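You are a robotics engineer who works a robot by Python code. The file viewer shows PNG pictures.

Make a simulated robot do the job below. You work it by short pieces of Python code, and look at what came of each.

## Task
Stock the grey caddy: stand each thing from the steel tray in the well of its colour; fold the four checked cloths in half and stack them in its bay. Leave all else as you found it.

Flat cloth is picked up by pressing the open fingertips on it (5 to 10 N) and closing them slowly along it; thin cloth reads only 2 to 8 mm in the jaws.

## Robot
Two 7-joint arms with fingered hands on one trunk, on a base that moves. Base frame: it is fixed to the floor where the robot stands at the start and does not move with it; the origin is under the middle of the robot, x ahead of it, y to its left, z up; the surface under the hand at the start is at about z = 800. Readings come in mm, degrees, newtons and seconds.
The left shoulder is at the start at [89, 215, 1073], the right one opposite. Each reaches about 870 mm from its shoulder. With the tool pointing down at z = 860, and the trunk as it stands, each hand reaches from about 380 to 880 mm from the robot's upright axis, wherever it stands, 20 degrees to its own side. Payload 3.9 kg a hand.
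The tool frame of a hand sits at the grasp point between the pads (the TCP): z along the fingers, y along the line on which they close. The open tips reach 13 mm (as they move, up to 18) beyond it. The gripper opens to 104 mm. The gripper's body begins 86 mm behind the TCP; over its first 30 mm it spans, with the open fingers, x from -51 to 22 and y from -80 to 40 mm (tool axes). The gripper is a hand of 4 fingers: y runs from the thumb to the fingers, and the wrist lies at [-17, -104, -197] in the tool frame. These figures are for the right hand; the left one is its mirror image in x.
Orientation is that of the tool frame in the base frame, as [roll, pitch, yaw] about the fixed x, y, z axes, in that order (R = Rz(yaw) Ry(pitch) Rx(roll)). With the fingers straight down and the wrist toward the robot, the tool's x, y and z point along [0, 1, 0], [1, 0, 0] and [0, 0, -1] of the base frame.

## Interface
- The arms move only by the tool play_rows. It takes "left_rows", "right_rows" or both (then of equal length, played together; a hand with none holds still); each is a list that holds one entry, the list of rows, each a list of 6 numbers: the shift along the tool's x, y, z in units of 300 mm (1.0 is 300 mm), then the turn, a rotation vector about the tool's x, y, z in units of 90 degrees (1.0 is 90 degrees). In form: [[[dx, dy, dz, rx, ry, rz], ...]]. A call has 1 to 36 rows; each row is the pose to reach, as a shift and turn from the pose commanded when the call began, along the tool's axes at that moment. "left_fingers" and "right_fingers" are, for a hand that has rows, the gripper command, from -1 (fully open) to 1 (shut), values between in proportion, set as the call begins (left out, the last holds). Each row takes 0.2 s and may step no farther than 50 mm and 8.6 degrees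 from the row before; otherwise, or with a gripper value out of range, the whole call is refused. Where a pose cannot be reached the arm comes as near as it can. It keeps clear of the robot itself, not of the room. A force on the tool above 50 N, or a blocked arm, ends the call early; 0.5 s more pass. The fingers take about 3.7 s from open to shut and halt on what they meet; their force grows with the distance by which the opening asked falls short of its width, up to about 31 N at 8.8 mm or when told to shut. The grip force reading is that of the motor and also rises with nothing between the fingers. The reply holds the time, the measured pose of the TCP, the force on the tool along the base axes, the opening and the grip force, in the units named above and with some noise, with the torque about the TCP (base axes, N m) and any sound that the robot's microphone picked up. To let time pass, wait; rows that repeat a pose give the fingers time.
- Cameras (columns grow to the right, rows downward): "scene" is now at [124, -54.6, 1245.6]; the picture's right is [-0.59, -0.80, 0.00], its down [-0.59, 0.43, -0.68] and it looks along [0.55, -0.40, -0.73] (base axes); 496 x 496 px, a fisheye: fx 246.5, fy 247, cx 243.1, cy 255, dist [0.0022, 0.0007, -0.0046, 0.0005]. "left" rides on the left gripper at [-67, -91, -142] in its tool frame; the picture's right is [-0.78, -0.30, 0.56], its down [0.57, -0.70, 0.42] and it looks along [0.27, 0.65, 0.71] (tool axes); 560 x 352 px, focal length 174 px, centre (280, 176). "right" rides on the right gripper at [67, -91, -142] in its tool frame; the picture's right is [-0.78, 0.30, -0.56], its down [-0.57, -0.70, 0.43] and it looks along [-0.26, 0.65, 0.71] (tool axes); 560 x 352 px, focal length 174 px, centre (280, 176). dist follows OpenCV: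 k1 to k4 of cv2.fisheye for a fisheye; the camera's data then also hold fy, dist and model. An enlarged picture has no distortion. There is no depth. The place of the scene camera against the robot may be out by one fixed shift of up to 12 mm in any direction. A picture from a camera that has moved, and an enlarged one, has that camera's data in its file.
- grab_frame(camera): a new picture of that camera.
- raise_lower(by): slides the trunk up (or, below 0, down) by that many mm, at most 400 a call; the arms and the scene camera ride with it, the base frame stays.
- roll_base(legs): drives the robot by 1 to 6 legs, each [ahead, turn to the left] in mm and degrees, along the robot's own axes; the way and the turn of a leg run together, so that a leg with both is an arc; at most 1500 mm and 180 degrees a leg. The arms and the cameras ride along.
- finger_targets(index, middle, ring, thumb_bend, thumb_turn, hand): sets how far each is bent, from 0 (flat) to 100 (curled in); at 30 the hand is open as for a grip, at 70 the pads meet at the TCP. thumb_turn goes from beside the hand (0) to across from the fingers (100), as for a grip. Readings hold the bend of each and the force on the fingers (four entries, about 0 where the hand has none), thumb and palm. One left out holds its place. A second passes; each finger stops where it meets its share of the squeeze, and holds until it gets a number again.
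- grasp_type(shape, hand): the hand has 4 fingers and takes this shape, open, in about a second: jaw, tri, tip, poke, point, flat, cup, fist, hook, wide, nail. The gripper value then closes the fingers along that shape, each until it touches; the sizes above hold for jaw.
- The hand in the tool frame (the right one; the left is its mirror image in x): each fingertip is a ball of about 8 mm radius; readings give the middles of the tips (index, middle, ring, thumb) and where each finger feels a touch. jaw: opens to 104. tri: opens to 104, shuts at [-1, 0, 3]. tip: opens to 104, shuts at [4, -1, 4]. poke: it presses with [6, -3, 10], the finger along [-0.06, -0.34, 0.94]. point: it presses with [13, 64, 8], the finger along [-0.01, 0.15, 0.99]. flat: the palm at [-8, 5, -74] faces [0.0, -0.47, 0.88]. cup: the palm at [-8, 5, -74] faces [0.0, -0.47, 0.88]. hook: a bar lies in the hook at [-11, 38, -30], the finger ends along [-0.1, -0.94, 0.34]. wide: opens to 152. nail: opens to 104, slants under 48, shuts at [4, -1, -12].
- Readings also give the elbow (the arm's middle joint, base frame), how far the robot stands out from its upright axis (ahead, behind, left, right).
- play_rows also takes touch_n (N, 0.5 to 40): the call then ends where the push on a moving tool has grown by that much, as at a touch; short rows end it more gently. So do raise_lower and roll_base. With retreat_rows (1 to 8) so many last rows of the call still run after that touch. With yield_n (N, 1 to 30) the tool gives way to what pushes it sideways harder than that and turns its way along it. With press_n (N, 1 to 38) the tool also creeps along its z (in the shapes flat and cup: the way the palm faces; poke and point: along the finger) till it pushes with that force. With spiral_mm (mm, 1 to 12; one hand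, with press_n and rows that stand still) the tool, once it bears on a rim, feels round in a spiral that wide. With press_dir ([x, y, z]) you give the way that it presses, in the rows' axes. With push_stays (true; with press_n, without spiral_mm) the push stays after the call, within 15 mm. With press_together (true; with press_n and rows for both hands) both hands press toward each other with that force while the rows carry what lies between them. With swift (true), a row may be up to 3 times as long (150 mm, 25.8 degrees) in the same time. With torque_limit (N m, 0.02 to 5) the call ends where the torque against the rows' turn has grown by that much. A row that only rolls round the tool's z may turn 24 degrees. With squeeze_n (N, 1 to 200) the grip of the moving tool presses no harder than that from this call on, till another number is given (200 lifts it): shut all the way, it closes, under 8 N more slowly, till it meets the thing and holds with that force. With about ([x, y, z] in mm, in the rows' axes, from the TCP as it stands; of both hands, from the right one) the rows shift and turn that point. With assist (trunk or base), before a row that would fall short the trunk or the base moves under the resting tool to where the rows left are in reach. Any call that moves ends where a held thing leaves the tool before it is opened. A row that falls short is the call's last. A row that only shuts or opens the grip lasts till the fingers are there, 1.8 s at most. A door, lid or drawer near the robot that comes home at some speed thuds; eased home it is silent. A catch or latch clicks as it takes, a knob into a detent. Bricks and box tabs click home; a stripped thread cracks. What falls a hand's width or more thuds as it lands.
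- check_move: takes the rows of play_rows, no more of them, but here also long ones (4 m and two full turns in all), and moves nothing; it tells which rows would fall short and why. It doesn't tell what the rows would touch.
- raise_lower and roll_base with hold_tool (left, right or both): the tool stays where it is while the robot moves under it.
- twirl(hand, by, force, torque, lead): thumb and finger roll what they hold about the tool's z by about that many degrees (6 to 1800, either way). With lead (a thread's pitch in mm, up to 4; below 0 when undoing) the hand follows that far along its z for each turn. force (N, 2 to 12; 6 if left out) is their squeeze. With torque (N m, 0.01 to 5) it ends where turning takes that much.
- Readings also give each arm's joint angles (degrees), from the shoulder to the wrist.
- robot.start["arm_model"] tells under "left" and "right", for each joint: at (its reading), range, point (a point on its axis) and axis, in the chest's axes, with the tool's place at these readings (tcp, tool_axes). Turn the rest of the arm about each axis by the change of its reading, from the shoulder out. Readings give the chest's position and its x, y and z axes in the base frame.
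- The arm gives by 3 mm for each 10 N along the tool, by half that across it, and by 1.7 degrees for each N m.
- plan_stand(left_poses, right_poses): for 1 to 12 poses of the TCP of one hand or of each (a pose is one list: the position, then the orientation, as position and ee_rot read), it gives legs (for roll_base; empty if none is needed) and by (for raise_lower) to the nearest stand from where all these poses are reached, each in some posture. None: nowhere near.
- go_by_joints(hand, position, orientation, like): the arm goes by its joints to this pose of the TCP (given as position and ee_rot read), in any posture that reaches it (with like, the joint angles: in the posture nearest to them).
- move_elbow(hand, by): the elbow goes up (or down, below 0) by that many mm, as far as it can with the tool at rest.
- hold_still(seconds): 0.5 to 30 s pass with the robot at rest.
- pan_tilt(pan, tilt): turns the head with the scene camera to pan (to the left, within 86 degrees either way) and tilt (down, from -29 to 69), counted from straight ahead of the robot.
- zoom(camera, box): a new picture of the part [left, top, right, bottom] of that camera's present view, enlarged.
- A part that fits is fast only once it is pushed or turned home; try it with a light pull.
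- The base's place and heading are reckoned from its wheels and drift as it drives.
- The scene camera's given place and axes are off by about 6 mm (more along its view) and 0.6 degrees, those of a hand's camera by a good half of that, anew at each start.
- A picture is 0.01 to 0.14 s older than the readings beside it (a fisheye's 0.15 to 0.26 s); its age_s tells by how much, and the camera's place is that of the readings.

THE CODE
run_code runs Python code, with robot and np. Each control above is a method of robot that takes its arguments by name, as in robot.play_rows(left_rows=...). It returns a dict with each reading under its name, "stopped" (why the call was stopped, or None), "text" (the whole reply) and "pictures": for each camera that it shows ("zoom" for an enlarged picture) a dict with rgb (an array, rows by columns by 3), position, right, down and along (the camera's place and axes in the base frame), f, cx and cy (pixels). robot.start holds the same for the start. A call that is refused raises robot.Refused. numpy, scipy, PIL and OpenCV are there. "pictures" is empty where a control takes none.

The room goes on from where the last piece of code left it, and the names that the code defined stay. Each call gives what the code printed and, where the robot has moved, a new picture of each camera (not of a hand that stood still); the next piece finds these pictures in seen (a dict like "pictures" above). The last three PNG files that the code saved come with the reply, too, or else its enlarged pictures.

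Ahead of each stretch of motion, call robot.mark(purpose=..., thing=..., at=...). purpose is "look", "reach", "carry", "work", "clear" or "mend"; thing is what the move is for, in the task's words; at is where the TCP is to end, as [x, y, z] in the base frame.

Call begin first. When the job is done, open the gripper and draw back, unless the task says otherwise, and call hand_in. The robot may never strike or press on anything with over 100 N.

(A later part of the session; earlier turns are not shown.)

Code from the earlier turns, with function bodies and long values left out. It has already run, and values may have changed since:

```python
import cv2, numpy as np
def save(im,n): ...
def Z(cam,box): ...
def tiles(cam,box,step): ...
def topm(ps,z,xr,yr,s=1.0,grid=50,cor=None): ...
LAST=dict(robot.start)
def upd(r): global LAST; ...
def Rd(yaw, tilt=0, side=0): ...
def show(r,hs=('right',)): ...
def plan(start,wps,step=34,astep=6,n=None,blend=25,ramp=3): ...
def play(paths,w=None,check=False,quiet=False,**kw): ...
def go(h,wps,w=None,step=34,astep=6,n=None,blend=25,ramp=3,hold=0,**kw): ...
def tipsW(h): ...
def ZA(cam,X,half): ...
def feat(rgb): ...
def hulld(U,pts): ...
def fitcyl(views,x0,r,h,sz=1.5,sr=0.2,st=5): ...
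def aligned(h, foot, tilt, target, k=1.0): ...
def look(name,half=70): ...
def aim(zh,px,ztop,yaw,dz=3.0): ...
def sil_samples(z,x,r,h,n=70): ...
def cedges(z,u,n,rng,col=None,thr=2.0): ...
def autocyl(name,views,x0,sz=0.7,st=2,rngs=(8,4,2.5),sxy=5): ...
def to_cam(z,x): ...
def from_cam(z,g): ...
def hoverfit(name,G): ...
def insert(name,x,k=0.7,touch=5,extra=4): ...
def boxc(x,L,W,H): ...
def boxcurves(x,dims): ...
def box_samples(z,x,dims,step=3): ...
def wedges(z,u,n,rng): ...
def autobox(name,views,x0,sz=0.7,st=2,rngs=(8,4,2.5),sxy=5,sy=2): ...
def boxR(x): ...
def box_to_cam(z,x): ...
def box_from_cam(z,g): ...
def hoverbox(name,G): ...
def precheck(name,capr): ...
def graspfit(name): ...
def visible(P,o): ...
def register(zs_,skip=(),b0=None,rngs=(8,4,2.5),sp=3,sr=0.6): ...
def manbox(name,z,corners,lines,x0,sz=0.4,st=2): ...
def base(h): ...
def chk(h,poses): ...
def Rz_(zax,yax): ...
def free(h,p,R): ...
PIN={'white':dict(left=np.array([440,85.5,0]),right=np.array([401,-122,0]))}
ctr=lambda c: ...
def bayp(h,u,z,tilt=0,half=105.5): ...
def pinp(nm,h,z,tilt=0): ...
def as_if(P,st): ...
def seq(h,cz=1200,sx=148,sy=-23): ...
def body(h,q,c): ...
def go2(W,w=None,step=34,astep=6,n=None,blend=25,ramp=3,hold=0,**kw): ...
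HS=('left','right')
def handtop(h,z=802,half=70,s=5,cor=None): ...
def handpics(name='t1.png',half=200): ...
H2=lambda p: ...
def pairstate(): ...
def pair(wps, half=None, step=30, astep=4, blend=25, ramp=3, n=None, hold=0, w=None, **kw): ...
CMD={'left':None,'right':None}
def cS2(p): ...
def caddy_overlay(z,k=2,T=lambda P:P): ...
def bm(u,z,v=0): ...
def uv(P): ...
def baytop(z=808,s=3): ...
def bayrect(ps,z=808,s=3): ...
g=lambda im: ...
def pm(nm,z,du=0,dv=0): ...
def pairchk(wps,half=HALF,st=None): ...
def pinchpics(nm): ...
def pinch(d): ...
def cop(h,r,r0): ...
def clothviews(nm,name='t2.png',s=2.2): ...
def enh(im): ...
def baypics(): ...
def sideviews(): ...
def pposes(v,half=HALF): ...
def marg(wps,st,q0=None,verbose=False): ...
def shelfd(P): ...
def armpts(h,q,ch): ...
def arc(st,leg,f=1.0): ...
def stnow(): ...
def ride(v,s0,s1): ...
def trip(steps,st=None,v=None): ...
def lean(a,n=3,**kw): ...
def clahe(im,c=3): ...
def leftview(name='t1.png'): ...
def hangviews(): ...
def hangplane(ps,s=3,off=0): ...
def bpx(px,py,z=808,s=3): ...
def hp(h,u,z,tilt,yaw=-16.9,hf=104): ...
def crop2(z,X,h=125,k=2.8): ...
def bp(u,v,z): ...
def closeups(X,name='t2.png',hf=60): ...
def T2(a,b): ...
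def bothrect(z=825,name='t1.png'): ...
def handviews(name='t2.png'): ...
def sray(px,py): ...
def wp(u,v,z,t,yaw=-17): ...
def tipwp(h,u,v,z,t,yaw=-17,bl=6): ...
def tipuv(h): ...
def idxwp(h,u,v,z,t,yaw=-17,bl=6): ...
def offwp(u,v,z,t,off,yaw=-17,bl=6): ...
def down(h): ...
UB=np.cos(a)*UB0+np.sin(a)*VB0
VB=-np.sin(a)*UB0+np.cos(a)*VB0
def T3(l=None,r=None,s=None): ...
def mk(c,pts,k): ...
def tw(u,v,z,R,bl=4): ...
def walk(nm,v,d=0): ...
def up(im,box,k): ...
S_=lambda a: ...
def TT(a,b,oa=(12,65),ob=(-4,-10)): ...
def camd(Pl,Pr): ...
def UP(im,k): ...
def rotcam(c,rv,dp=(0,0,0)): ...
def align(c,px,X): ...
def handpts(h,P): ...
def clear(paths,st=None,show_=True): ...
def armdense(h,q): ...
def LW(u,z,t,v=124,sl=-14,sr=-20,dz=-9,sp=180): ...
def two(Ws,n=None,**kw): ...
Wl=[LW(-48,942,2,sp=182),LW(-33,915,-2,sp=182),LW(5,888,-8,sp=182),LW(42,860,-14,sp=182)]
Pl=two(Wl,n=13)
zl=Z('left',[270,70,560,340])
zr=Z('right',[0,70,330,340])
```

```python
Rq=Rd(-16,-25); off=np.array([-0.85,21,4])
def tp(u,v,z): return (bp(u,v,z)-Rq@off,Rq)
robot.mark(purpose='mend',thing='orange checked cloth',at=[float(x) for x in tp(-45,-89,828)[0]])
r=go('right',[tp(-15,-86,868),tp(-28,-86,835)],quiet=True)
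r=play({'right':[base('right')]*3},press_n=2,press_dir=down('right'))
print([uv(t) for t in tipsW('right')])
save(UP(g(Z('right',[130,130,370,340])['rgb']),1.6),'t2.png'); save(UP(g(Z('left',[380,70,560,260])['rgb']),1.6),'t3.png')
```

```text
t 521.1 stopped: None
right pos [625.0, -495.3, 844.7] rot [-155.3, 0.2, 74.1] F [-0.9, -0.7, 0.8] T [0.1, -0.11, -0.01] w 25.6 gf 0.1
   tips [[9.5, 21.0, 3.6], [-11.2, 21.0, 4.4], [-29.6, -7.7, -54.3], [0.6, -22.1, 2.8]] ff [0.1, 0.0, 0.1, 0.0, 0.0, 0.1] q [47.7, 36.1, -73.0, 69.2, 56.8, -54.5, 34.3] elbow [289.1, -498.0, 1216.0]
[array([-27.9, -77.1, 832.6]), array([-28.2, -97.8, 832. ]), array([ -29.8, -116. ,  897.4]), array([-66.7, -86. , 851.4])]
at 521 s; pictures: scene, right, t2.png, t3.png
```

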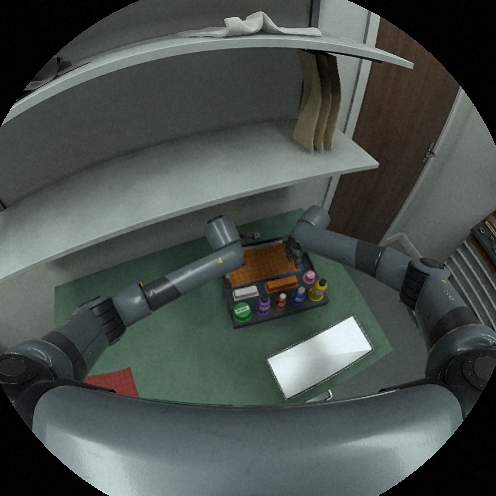

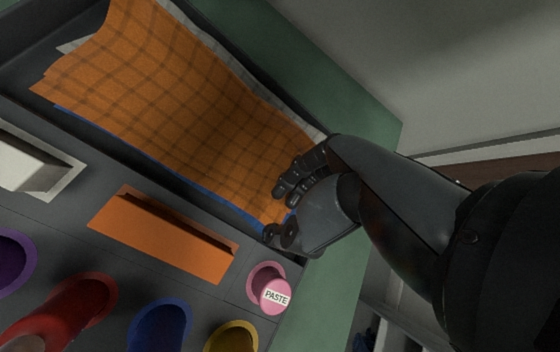

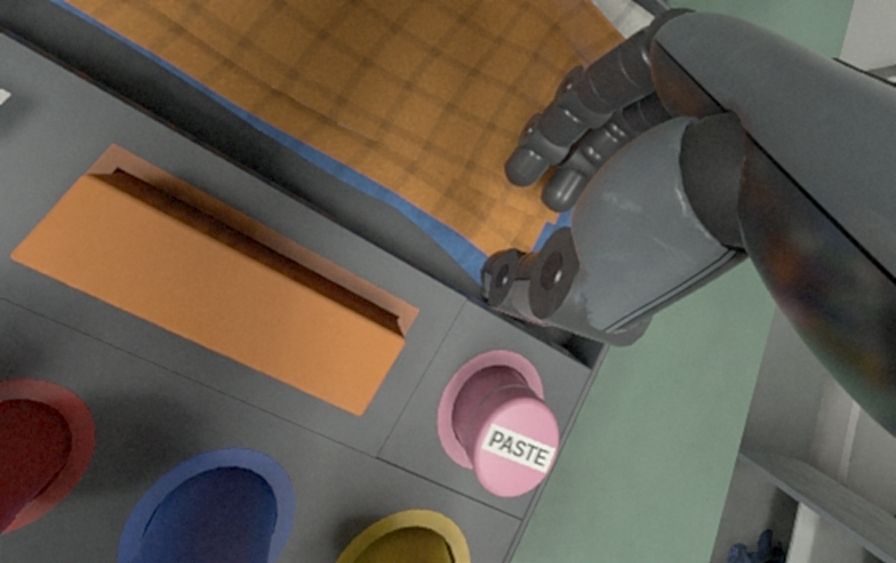

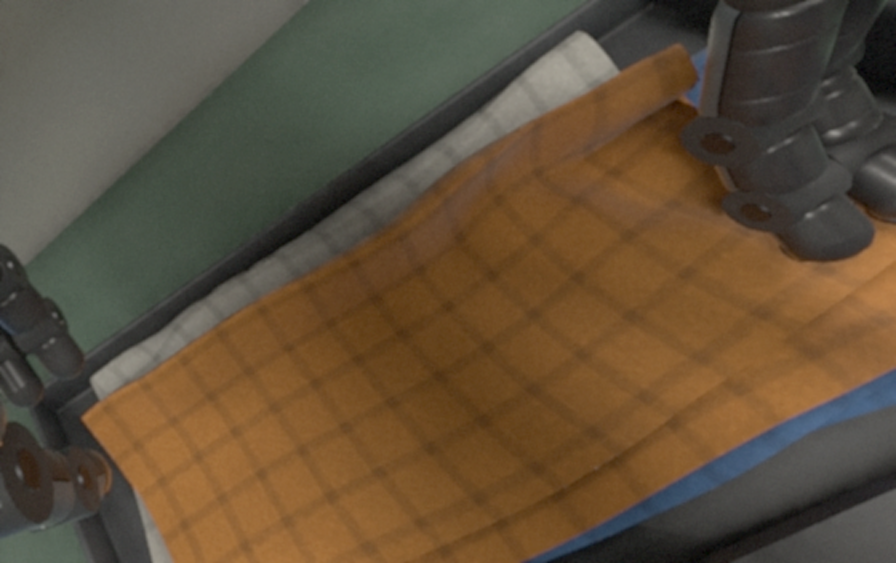

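```python
r=go('right',[tp(-31,-87,824.5),tp(-46,-89,823.5)],n=6,blend=3)
print([uv(t) for t in tipsW('right')])
save(UP(g(Z('right',[130,130,370,340])['rgb']),1.6),'t2.png'); save(UP(g(Z('left',[380,70,560,260])['rgb']),1.6),'t3.png')
save(UP(g(ZA('scene',bp(-30,-80,825),22)['rgb']),1.8),'t1.png')
```

```text
t 522.7 stopped: None
right pos [607.4, -490.7, 836.2] rot [-154.9, 0.0, 74.1] F [-0.7, -0.8, 0.6] T [0.12, -0.12, 0.0] w 25.6 gf 0.0
   tips [[9.5, 21.0, 3.6], [-11.2, 21.0, 4.4], [-29.6, -7.7, -54.3], [0.6, -22.1, 2.8]] ff [0.1, 0.0, 0.0, 0.1, 0.0, 0.1] q [45.5, 38.1, -73.1, 72.7, 55.2, -54.2, 35.8] elbow [275.1, -503.0, 1212.2]
[array([-46.2, -77.5, 824. ]), array([-46.5, -98.2, 823.3]), array([ -47.6, -116.6,  888.6]), array([-84.9, -86.4, 843. ])]
at 523 s; pictures: scene, right, t2.png, t3.png, t1.png
```

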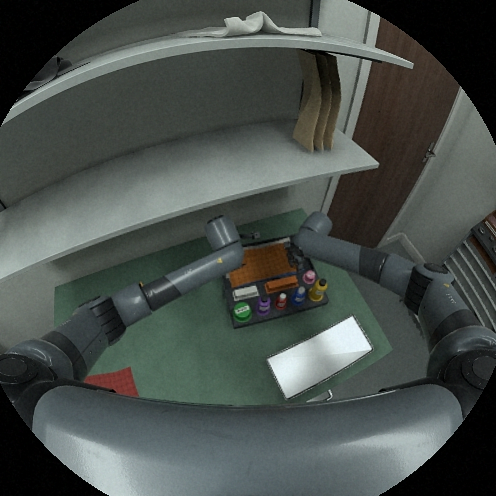

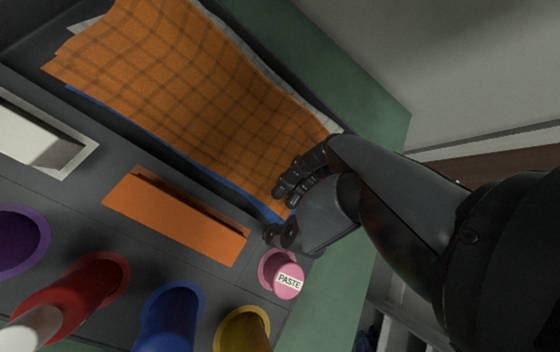

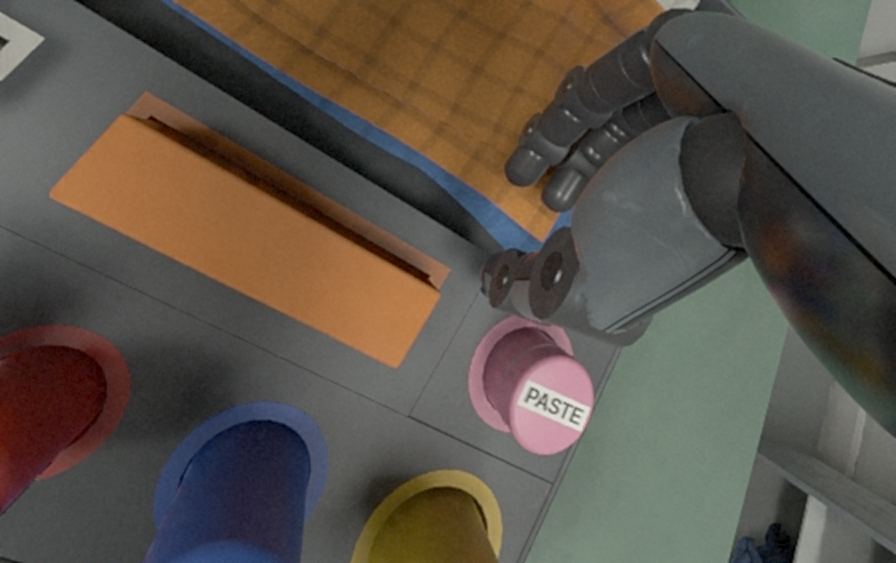

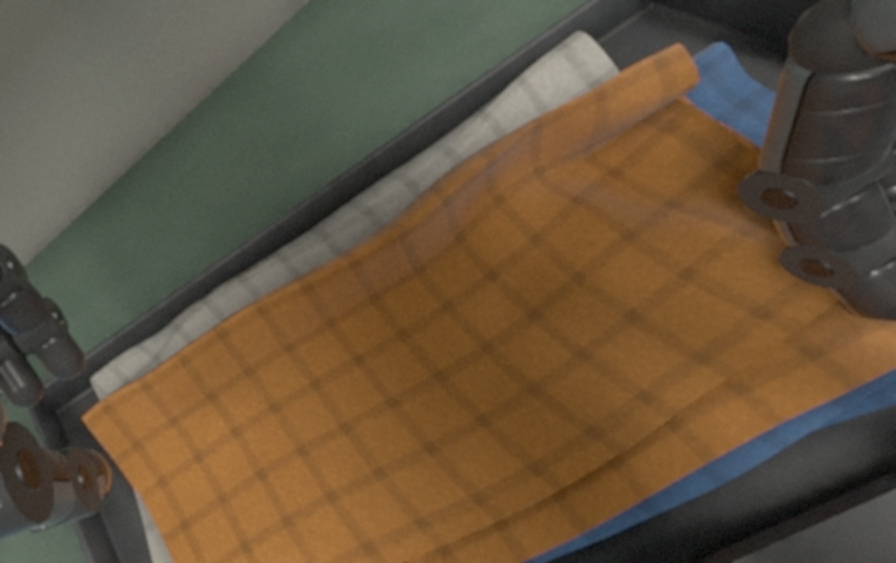

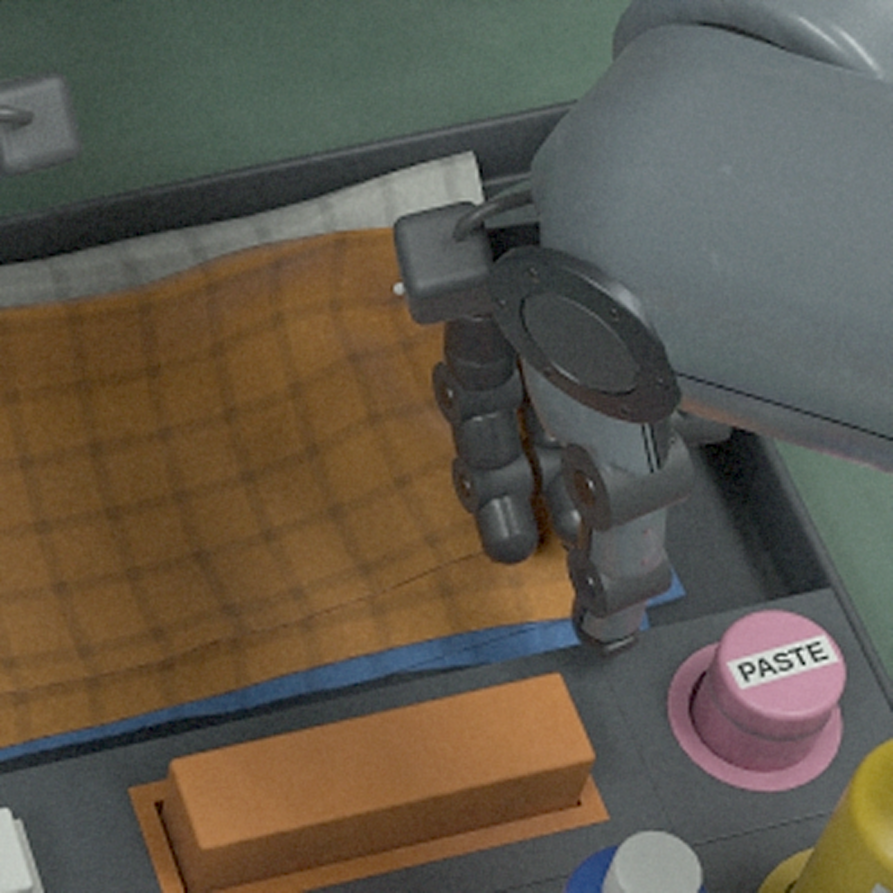

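```python
Rq=Rd(-16,-29)
r=go('right',[tp(-34,-87,829),tp(-27,-87,823)],n=4,blend=4,quiet=True)
r=play({'right':[base('right')]*5},press_n=2,press_dir=down('right'))
print([uv(t) for t in tipsW('right')])
save(UP(g(Z('left',[380,70,560,260])['rgb']),1.6),'t3.png')
save(UP(g(ZA('scene',bp(-30,-80,825),22)['rgb']),1.8),'t1.png')
```

```text
t 525.2 stopped: None
right pos [627.1, -496.0, 834.3] rot [-150.9, -0.3, 74.0] F [-0.6, -0.9, 0.7] T [0.12, -0.08, -0.01] w 25.6 gf 0.0
   tips [[9.5, 21.0, 3.6], [-11.2, 21.0, 4.4], [-29.6, -7.7, -54.3], [0.6, -22.1, 2.8]] ff [0.0, 0.0, 0.0, 0.0, 0.1, 0.0] q [49.6, 30.7, -72.7, 59.6, 62.4, -56.9, 28.0] elbow [311.9, -480.0, 1213.1]
[array([-26.7, -77.1, 821. ]), array([-27.1, -97.8, 820.2]), array([ -23.6, -116.6,  885.3]), array([-63.9, -86.1, 842.6])]
at 525 s; pictures: scene, right, t3.png, t1.png
```

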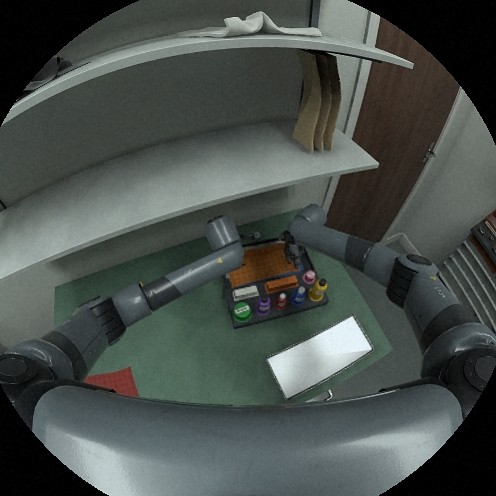

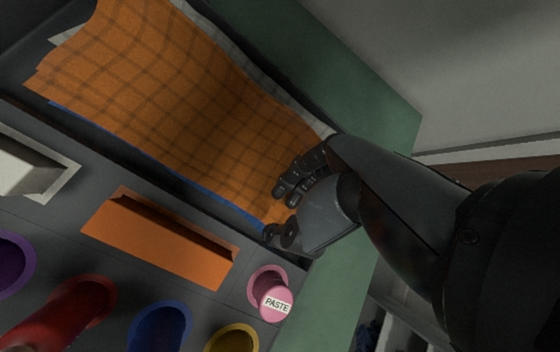

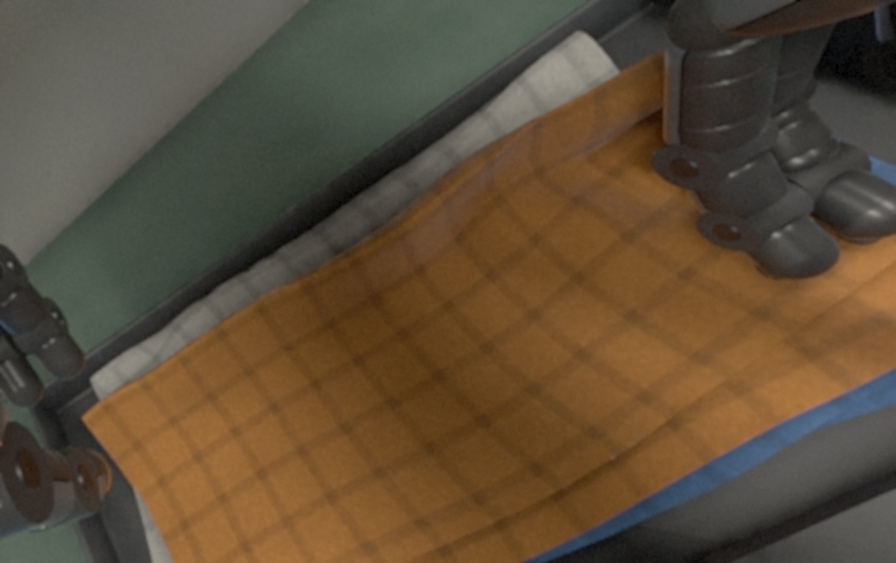

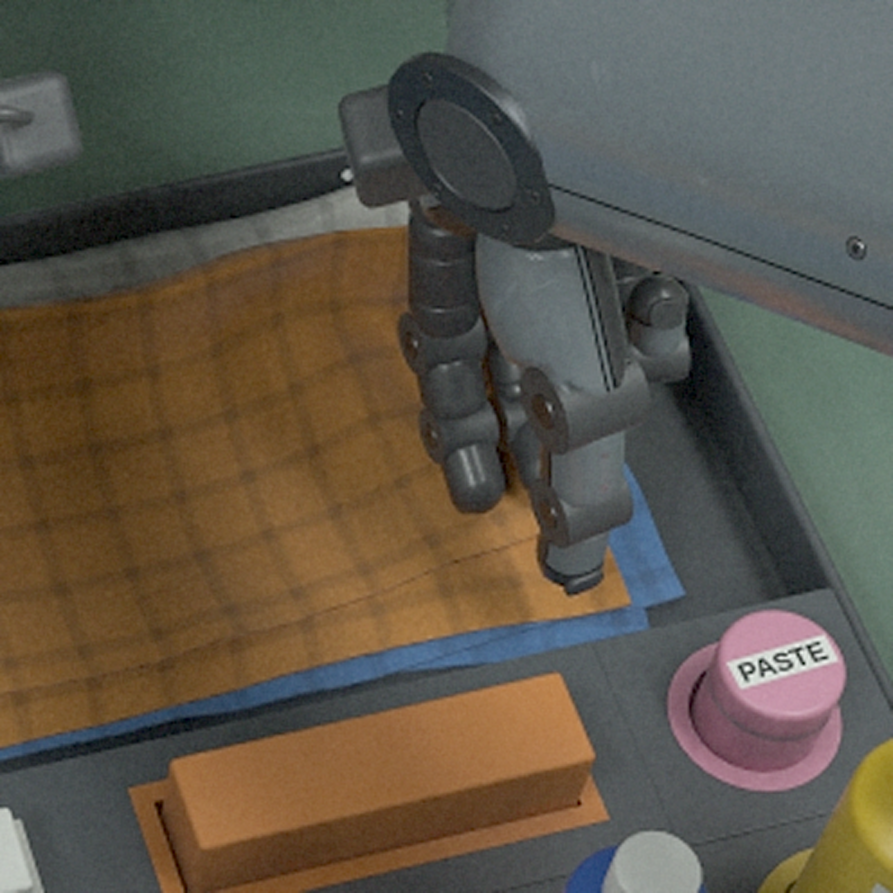

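```python
p0,R0=base('right')
ps=[(p0,R0)]*5+plan((p0,R0),[(p0-16*UB-2*VB,R0)],n=7)
r=play({'right':ps},press_n=2,press_dir=down('right'))
print([uv(t) for t in tipsW('right')])
save(UP(g(Z('left',[380,70,560,260])['rgb']),1.6),'t3.png')
save(UP(g(ZA('scene',bp(-30,-80,825),22)['rgb']),1.8),'t1.png')
```

```text
t 528.1 stopped: None
right pos [610.9, -493.5, 829.6] rot [-151.0, -0.2, 74.1] F [-0.6, -0.5, 1.2] T [0.05, -0.14, -0.01] w 25.6 gf 0.0
   tips [[9.5, 21.0, 3.6], [-11.2, 21.0, 4.4], [-29.6, -7.7, -54.3], [0.6, -22.1, 2.8]] ff [0.0, 0.0, 0.0, 0.1, 0.0, 0.1] q [47.4, 33.7, -72.7, 64.8, 60.4, -56.6, 30.3] elbow [296.1, -489.0, 1210.0]
[array([-42.9, -79.2, 816.3]), array([-43.3, -99.9, 815.5]), array([ -39.9, -118.5,  880.7]), array([-80.2, -88.1, 837.9])]
at 528 s; pictures: scene, right, t3.png, t1.png
```

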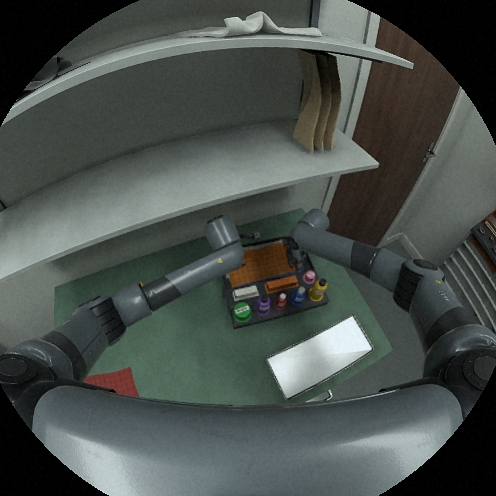

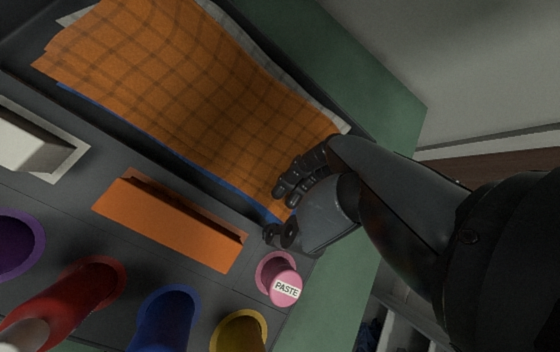

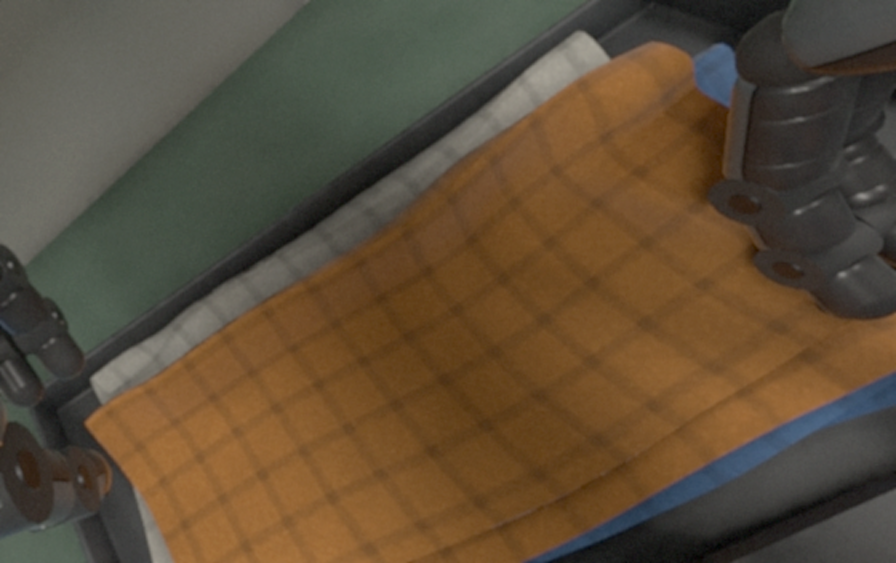

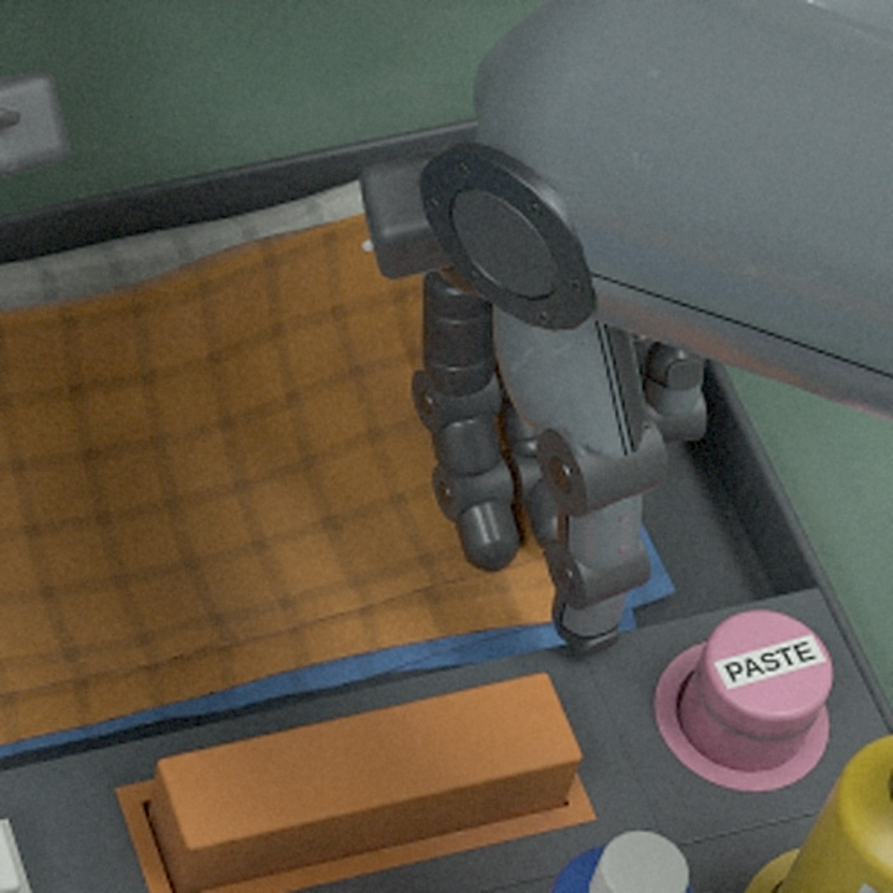

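```python
s0=stnow()
for T_ in (52,60):
    s1=arc(s0,[0,T_]); print('--- turn',T_)
    pre=ride((bm(-80,955,352),-24,4),s0,s1)
    trip([('go',bm(-30,890,110),-38),('roll',[0,T_]),('go',pm('red',824),-10.5),('go',pm('red',950),-4,2),('go',)+tuple(pre),('roll',[0,-T_]),('go',bm(-70,972,290),-20,6)],v=(bp(30,20,895),-16,0))
```

```text
--- turn 52
go [ 695. -306.  890.] -38 clear {'left': 110, 'right': 136} {'left': (0.0, 'j4:49', [26, 42, -60, 95, 12, -51, 61]), 'right': (0.0, 'j6:46', [25, 31, -62, 94, -1, -69, 79])}
roll -> [ 199.6  -54.1   22.  1365.9] pair [703. 181. 890.] 14.0 bay [-156.   585.7  890. ] clear {'left': 110, 'right': 139}
go [468. 298. 824.] -10.5 clear {'left': 248, 'right': 179} {'left': (0.0, 'j4:46', [12, 72, -67, 98, 16, -7, 44]), 'right': (0.0, 'j2:13', [12, -9, -82, 67, -22, -94, 118])}
go [468. 298. 950.] -4 clear {'left': 390, 'right': 276} {'left': (0.0, 'j4:23', [-1, 92, -50, 121, 13, -13, 59]), 'right': (0.0, 'j6:5', [15, -5, -80, 91, -24, -109, 103])}
go [520. 348. 955.] 28.0 clear {'left': 393, 'right': 198} {'left': (0.0, 'j4:21', [-17, 82, -32, 122, 1, -37, 83]), 'right': (0.0, 'j2:28', [31, 5, -73, 90, -10, -82, 78])}
roll -> [ 199.6  -54.1  -30.  1365.9] pair [713. -59. 955.] -24.0 bay [-80. 357. 955.] clear {'left': 91, 'right': 136}
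go [ 706. -122.  972.] -20 clear {'left': 89, 'right': 127} {'left': (0.0, 'j4:17', [-8, 73, -38, 127, -1, -53, 83]), 'right': (0.0, 'j6:38', [30, 17, -69, 100, -7, -77, 71])}
--- turn 60
go [ 695. -306.  890.] -38 clear {'left': 110, 'right': 136} {'left': (0.0, 'j4:49', [26, 42, -60, 95, 12, -51, 61]), 'right': (0.0, 'j6:46', [25, 31, -62, 94, -1, -69, 79])}
roll -> [ 199.6  -54.1   30.  1365.9] pair [665. 249. 890.] 22.0 bay [-210.8  640.5  890. ] clear {'left': 110, 'right': 129}
go [468. 298. 824.] -10.5 clear {'left': 287, 'right': 161} {'left': (0.0, 'j4:48', [28, 66, -79, 96, 27, -10, 34]), 'right': (0.0, 'j6:17', [11, -4, -78, 72, -22, -97, 120])}
go [468. 298. 950.] -4 clear {'left': 390, 'right': 258} {'left': (0.0, 'j4:24', [24, 85, -69, 120, 26, -18, 45]), 'right': (0.0, 'j6:3', [13, 0, -76, 96, -26, -112, 105])}
go [461. 388. 955.] 36.0 clear {'left': 410, 'right': 192} {'left': (0.0, 'j4:21', [-12, 86, -38, 122, -2, -36, 91]), 'right': (0.0, 'j2:28', [31, 5, -73, 90, -10, -82, 78])}
roll -> [ 199.6  -54.1  -30.  1365.9] pair [713. -59. 955.] -24.0 bay [-80. 357. 955.] clear {'left': 89, 'right': 136}
go [ 706. -122.  972.] -20 clear {'left': 89, 'right': 127} {'left': (0.0, 'j4:16', [-4, 77, -43, 127, -2, -52, 88]), 'right': (0.0, 'j6:38', [30, 17, -69, 100, -7, -77, 71])}
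at 528 s; pictures: none, as the robot has not moved
```

```python
PT=pposes((bm(-30,890,110),-38))
robot.mark(purpose='clear',thing='orange checked cloth',at=[float(x) for x in PT['right'][0]])
p0,R0=base('right')
r=go2({'left':[PT['left']],'right':[(p0+[0,0,38],Rd(-18,-22),10),PT['right']]},blend=18)
save(clahe(baytop(815),1.5),'t1.png')
zr=Z('right',[60,70,420,340]); save(UP(g(zr['rgb']),1.8),'t2.png'); zl=Z('left',[300,70,560,300]); save(UP(g(zl['rgb']),1.8),'t3.png')
```

```text
t 530.7 stopped: None
left pos [759.2, -222.2, 889.6] rot [179.7, 0.2, 52.3] F [0.4, 0.2, 0.0] T [-0.05, 0.03, -0.03] w 25.2 gf 0.0
   tips [[-9.2, 21.1, 3.9], [11.5, 20.9, 3.9], [29.7, -6.9, -53.4], [0.4, -22.1, 3.6]] ff [0.0, 0.0, 0.0, 0.1, 0.0, 0.1] q [24.9, 41.6, -58.6, 95.1, 10.9, -51.2, 60.8] elbow [572.1, 176.1, 1164.0]
right pos [630.8, -388.4, 889.4] rot [180.0, 0.3, 51.9] F [-0.6, -0.5, -0.1] T [0.07, -0.08, 0.06] w 26.0 gf 0.0
   tips [[9.5, 21.0, 3.6], [-11.2, 21.0, 4.4], [-29.6, -7.7, -54.3], [0.6, -22.1, 2.8]] ff [0.0, 0.0, 0.1, 0.1, 0.0, 0.0] q [33.4, 36.1, -72.5, 95.7, 4.9, -68.2, 88.7] elbow [234.0, -482.9, 1168.1]
at 531 s; pictures: scene, right, left, t1.png, t2.png, t3.png
```

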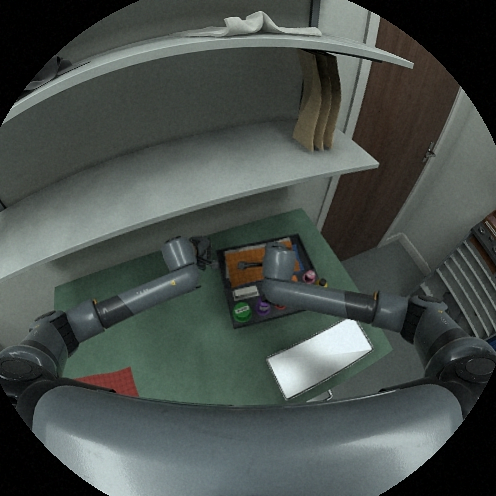

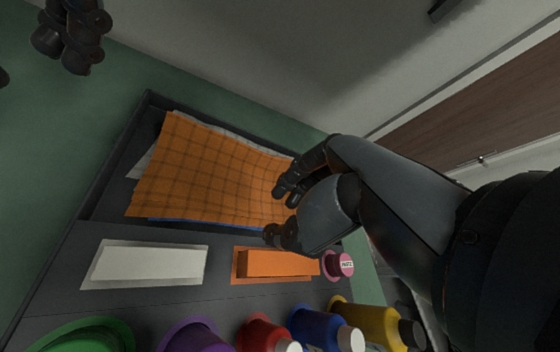

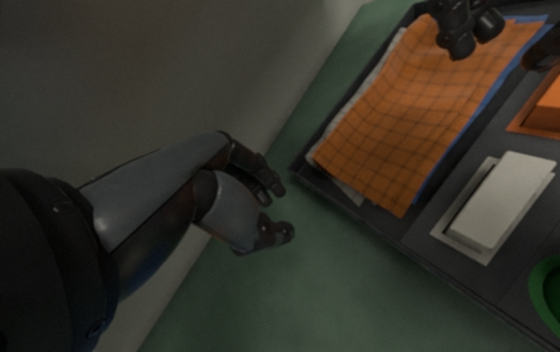

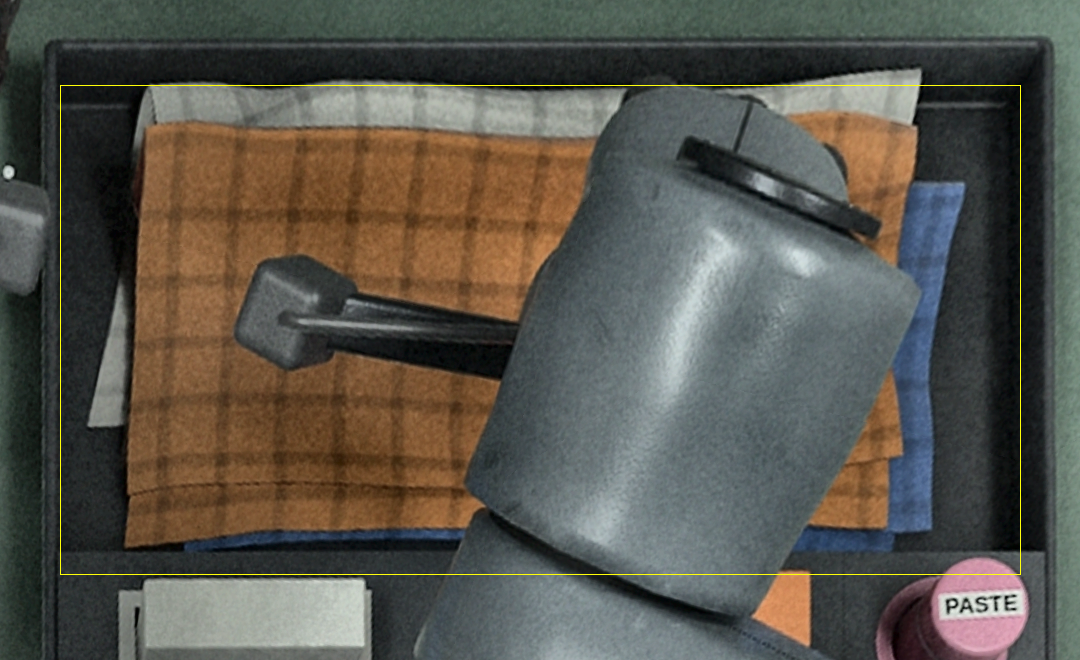

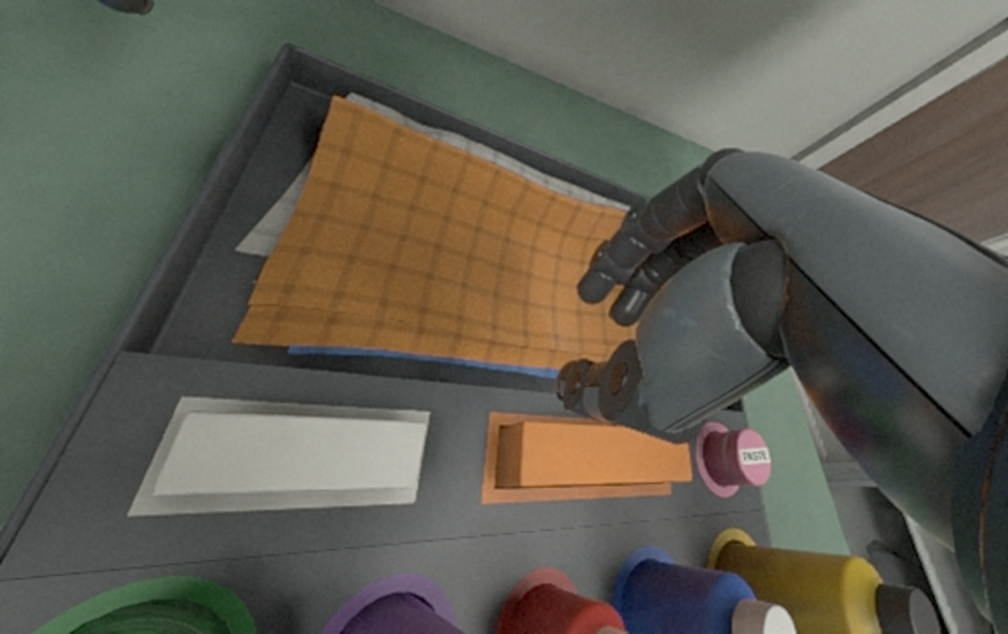

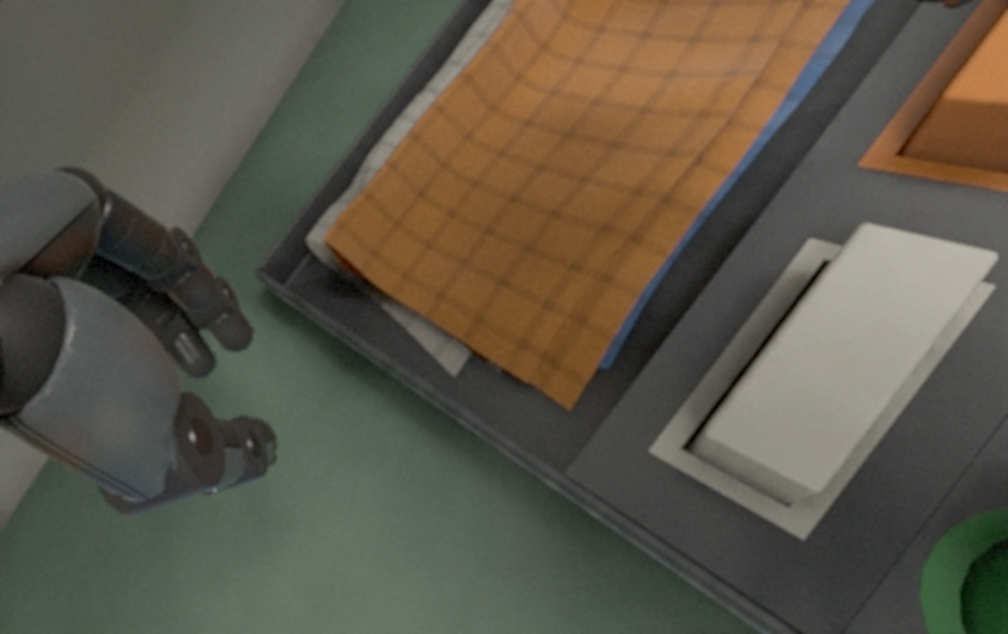

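```python
S_BAY=stnow(); print(S_BAY)
robot.mark(purpose='reach',thing='red checked cloth',at=[float(x) for x in PIN['red']['right']+[0,0,824]])
r=upd(robot.roll_base(legs=[[0,54]])); CMD['left']=CMD['right']=None; show(r,HS); print(stnow(),LAST['robot x, y, heading'])
ps=[cS2(p) for p in tiles('scene',[60,240,300,420],110)]
im=topm(ps,801,(270,670),(110,510),2.4); save(clahe(im,2),'t1.png')
```

```text
(199.4, -54.4, np.float64(-30.034133013700135), 1365.1)
t 533.6 stopped: None
left pos [666.6, 296.7, 890.3] rot [179.7, 0.2, 105.9] F [0.0, 0.4, 0.1] T [-0.06, -0.01, -0.03] w 25.2 gf 0.2
   tips [[-9.2, 21.1, 3.9], [11.5, 20.9, 3.9], [29.7, -6.9, -53.4], [0.4, -22.1, 3.6]] ff [0.0, 0.1, 0.0, 0.0, 0.0, 0.1] q [24.9, 41.6, -58.5, 95.1, 11.0, -51.3, 60.7] elbow [234.9, 382.9, 1164.0]
right pos [723.3, 94.7, 889.7] rot [180.0, 0.2, 105.6] F [0.4, -0.4, 0.6] T [0.03, 0.09, 0.03] w 26.0 gf 0.0
   tips [[9.5, 21.0, 3.6], [-11.2, 21.0, 4.4], [-29.6, -7.7, -54.3], [0.6, -22.1, 2.8]] ff [0.1, 0.0, 0.0, 0.1, 0.0, 0.0] q [33.3, 36.1, -72.4, 95.8, 4.8, -68.3, 88.6] elbow [565.0, -281.1, 1167.0]
(199.3, -54.9, np.float64(23.596570737469822), 1365.1) [200.4, -57.6, 23.6]
at 534 s; pictures: scene, right, left, t1.png
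```

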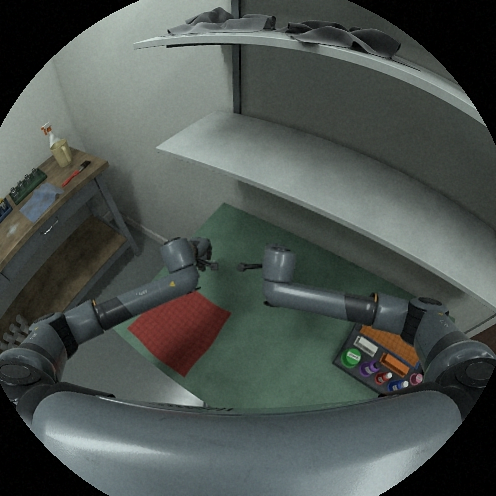

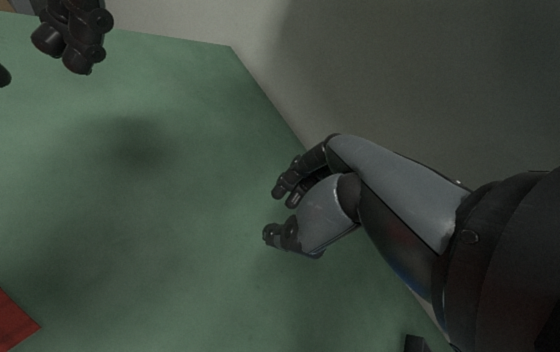

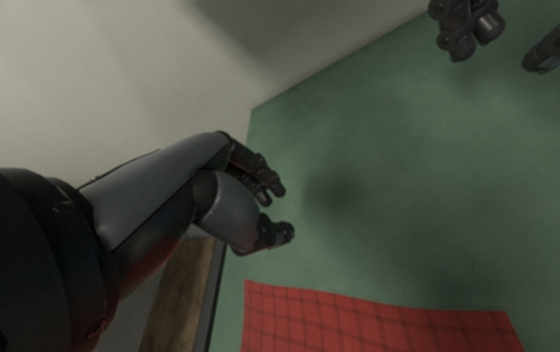

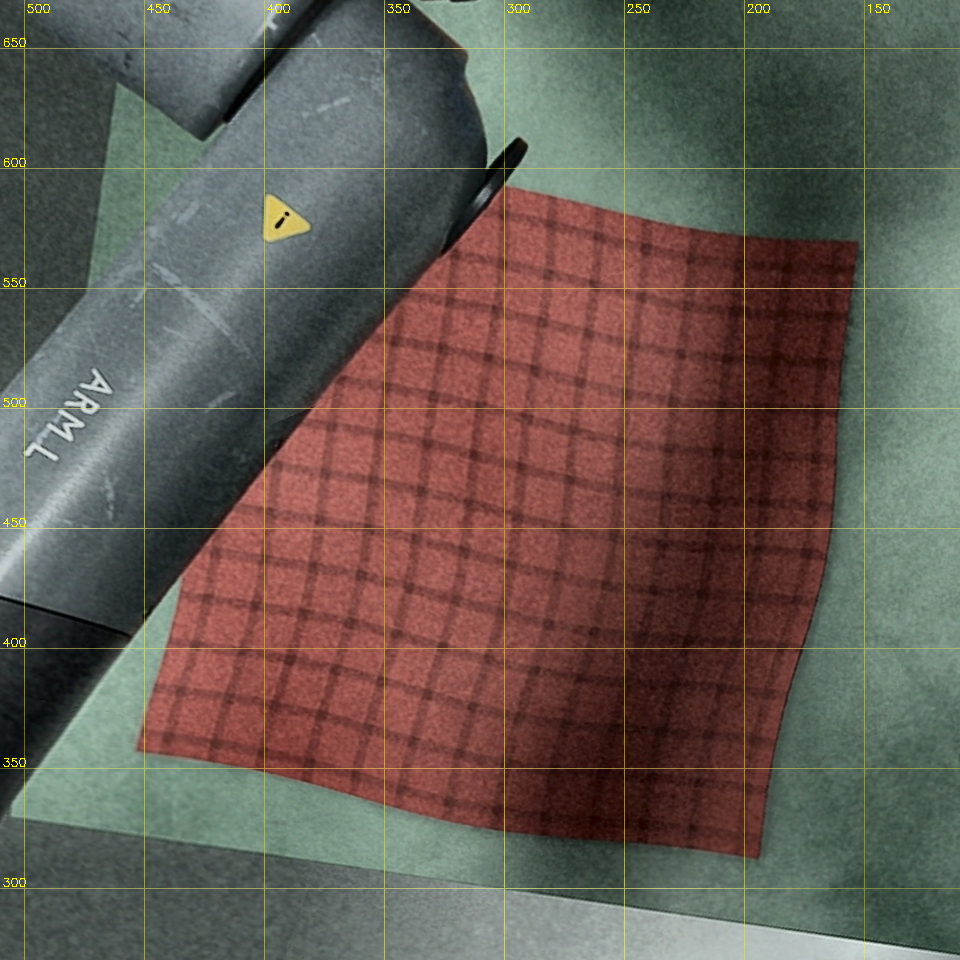

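```python
PIN['red']={'left':np.array([465.,400,0]),'right':np.array([427.,197,0])}
d=PIN['red']['left']-PIN['red']['right']; print(np.linalg.norm(d),np.degrees(np.arctan2(-d[0],d[1])))
W={h:[(0.25*base(h)[0]+0.75*(PIN['red'][h]+[0,0,860]),Rd(-4)),(PIN['red'][h]+[0,0,826],Rd(-10.5))] for h in HS}
n=max(len(plan(base(h),W[h])) for h in HS); PA={h:plan(base(h),W[h],n=n) for h in HS}
clear(PA); r=play(PA,check=True)
```

```text
206.52602741543257 -10.602613105475957
l [-228  688  890] hand 199 arm 221 cam 229 ep 0 j4:48 | r [-120  508  889] hand 182 arm 99 cam 214 ep 0 j6:45 | cams 74
l [-241  690  888] hand 206 arm 232 cam 239 ep 0 j4:46 | r [-138  509  887] hand 184 arm 108 cam 223 ep 0 j6:42 | cams 73
l [-261  694  885] hand 219 arm 251 cam 256 ep 0 j4:43 | r [-166  511  885] hand 190 arm 123 cam 240 ep 0 j6:38 | cams 72
l [-284  699  882] hand 234 arm 272 cam 276 ep 0 j4:41 | r [-198  512  882] hand 201 arm 141 cam 261 ep 0 j6:33 | cams 71
l [-307  703  879] hand 248 arm 293 cam 297 ep 0 j4:39 | r [-230  514  879] hand 218 arm 159 cam 283 ep 0 j6:29 | cams 70
l [-330  708  876] hand 261 arm 314 cam 319 ep 0 j4:38 | r [-261  516  876] hand 237 arm 178 cam 306 ep 0 j6:24 | cams 70
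l [-353  712  872] hand 275 arm 335 cam 341 ep 0 j4:37 | r [-293  518  873] hand 256 arm 195 cam 330 ep 0 j6:21 | cams 70
l [-376  717  869] hand 291 arm 356 cam 365 ep 0 j4:36 | r [-324  519  870] hand 274 arm 213 cam 354 ep 0 j6:17 | cams 71
l [-398  721  860] hand 311 arm 378 cam 389 ep 0 j4:37 | r [-355  521  862] hand 298 arm 232 cam 381 ep 0 j6:15 | cams 71
l [-417  725  847] hand 333 arm 400 cam 414 ep 0 j4:39 | r [-384  523  848] hand 327 arm 249 cam 410 ep 0 j6:15 | cams 71
l [-432  728  835] hand 352 arm 418 cam 435 ep 0 j4:41 | r [-407  524  836] hand 352 arm 262 cam 434 ep 0 j6:15 | cams 71
l [-442  730  828] hand 363 arm 429 cam 447 ep 0 j4:43 | r [-421  525  828] hand 367 arm 271 cam 449 ep 0 j6:15 | cams 72
l [-445  731  826] hand 366 arm 433 cam 451 ep 0 j4:43 | r [-426  525  826] hand 371 arm 274 cam 454 ep 0 j2:15 | cams 72
every row is in reach
left fingertips at the last pose, as now bent (base frame): [[484.0, 387.0, 822.0], [488.0, 407.0, 822.0], [464.0, 431.0, 880.0], [444.0, 404.0, 823.0]]
right fingertips at the last pose, as now bent (base frame): [[449.0, 202.0, 821.0], [446.0, 183.0, 821.0], [415.0, 169.0, 879.0], [405.0, 201.0, 822.0]]
at 534 s; pictures: scene
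```

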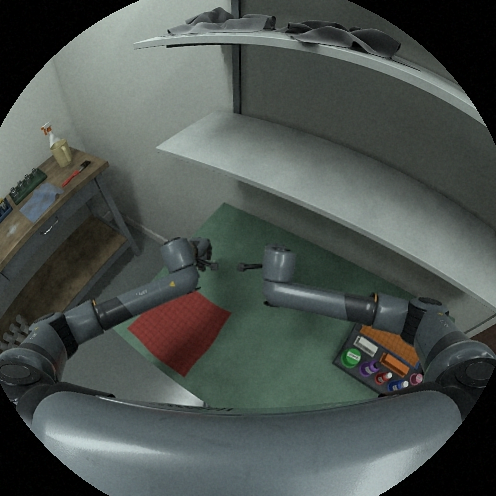

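```python
robot.mark(purpose='reach',thing='red checked cloth',at=[float(x) for x in PIN['red']['right']+[0,0,826]])
r=play(PA,w=54)
pinchpics('red')
save(np.hstack([clahe(handtop('left',z=803),2),clahe(handtop('right',z=803),2)]),'t1.png')
```

```text
t 534.7 stopped: stopped in row 1 (right hand): the arm was blocked (forearm on something outside); the commanded pose is now the measured one
left pos [666.7, 296.2, 891.0] rot [179.7, 0.2, 105.8] F [0.0, 0.6, 0.2] T [-0.07, -0.01, -0.04] w 48.8 gf 0.1
   tips [[-10.0, 34.4, 4.7], [10.6, 34.9, 3.6], [29.7, -6.9, -53.4], [-0.1, -34.0, 2.8]] ff [0.1, 0.0, 0.1, 0.0, 0.0, 0.0] q [25.0, 41.6, -58.5, 95.2, 11.1, -51.4, 60.6] elbow [236.0, 383.1, 1163.9]
right pos [721.5, 94.2, 889.3] rot [180.0, 0.3, 105.5] F [0.3, -0.5, 0.3] T [0.05, 0.06, 0.05] w 48.8 gf 0.0
   tips [[10.1, 33.5, 3.3], [-10.4, 33.2, 4.3], [-29.6, -7.7, -54.3], [-0.2, -34.1, 3.4]] ff [0.0, 0.0, 0.1, 0.0, 0.0, 0.1] q [40.4, 39.1, -80.8, 96.9, 8.6, -67.2, 95.7] elbow [588.0, -277.9, 1193.0]
at 535 s; pictures: scene, right, left, t2.png, t1.png
```

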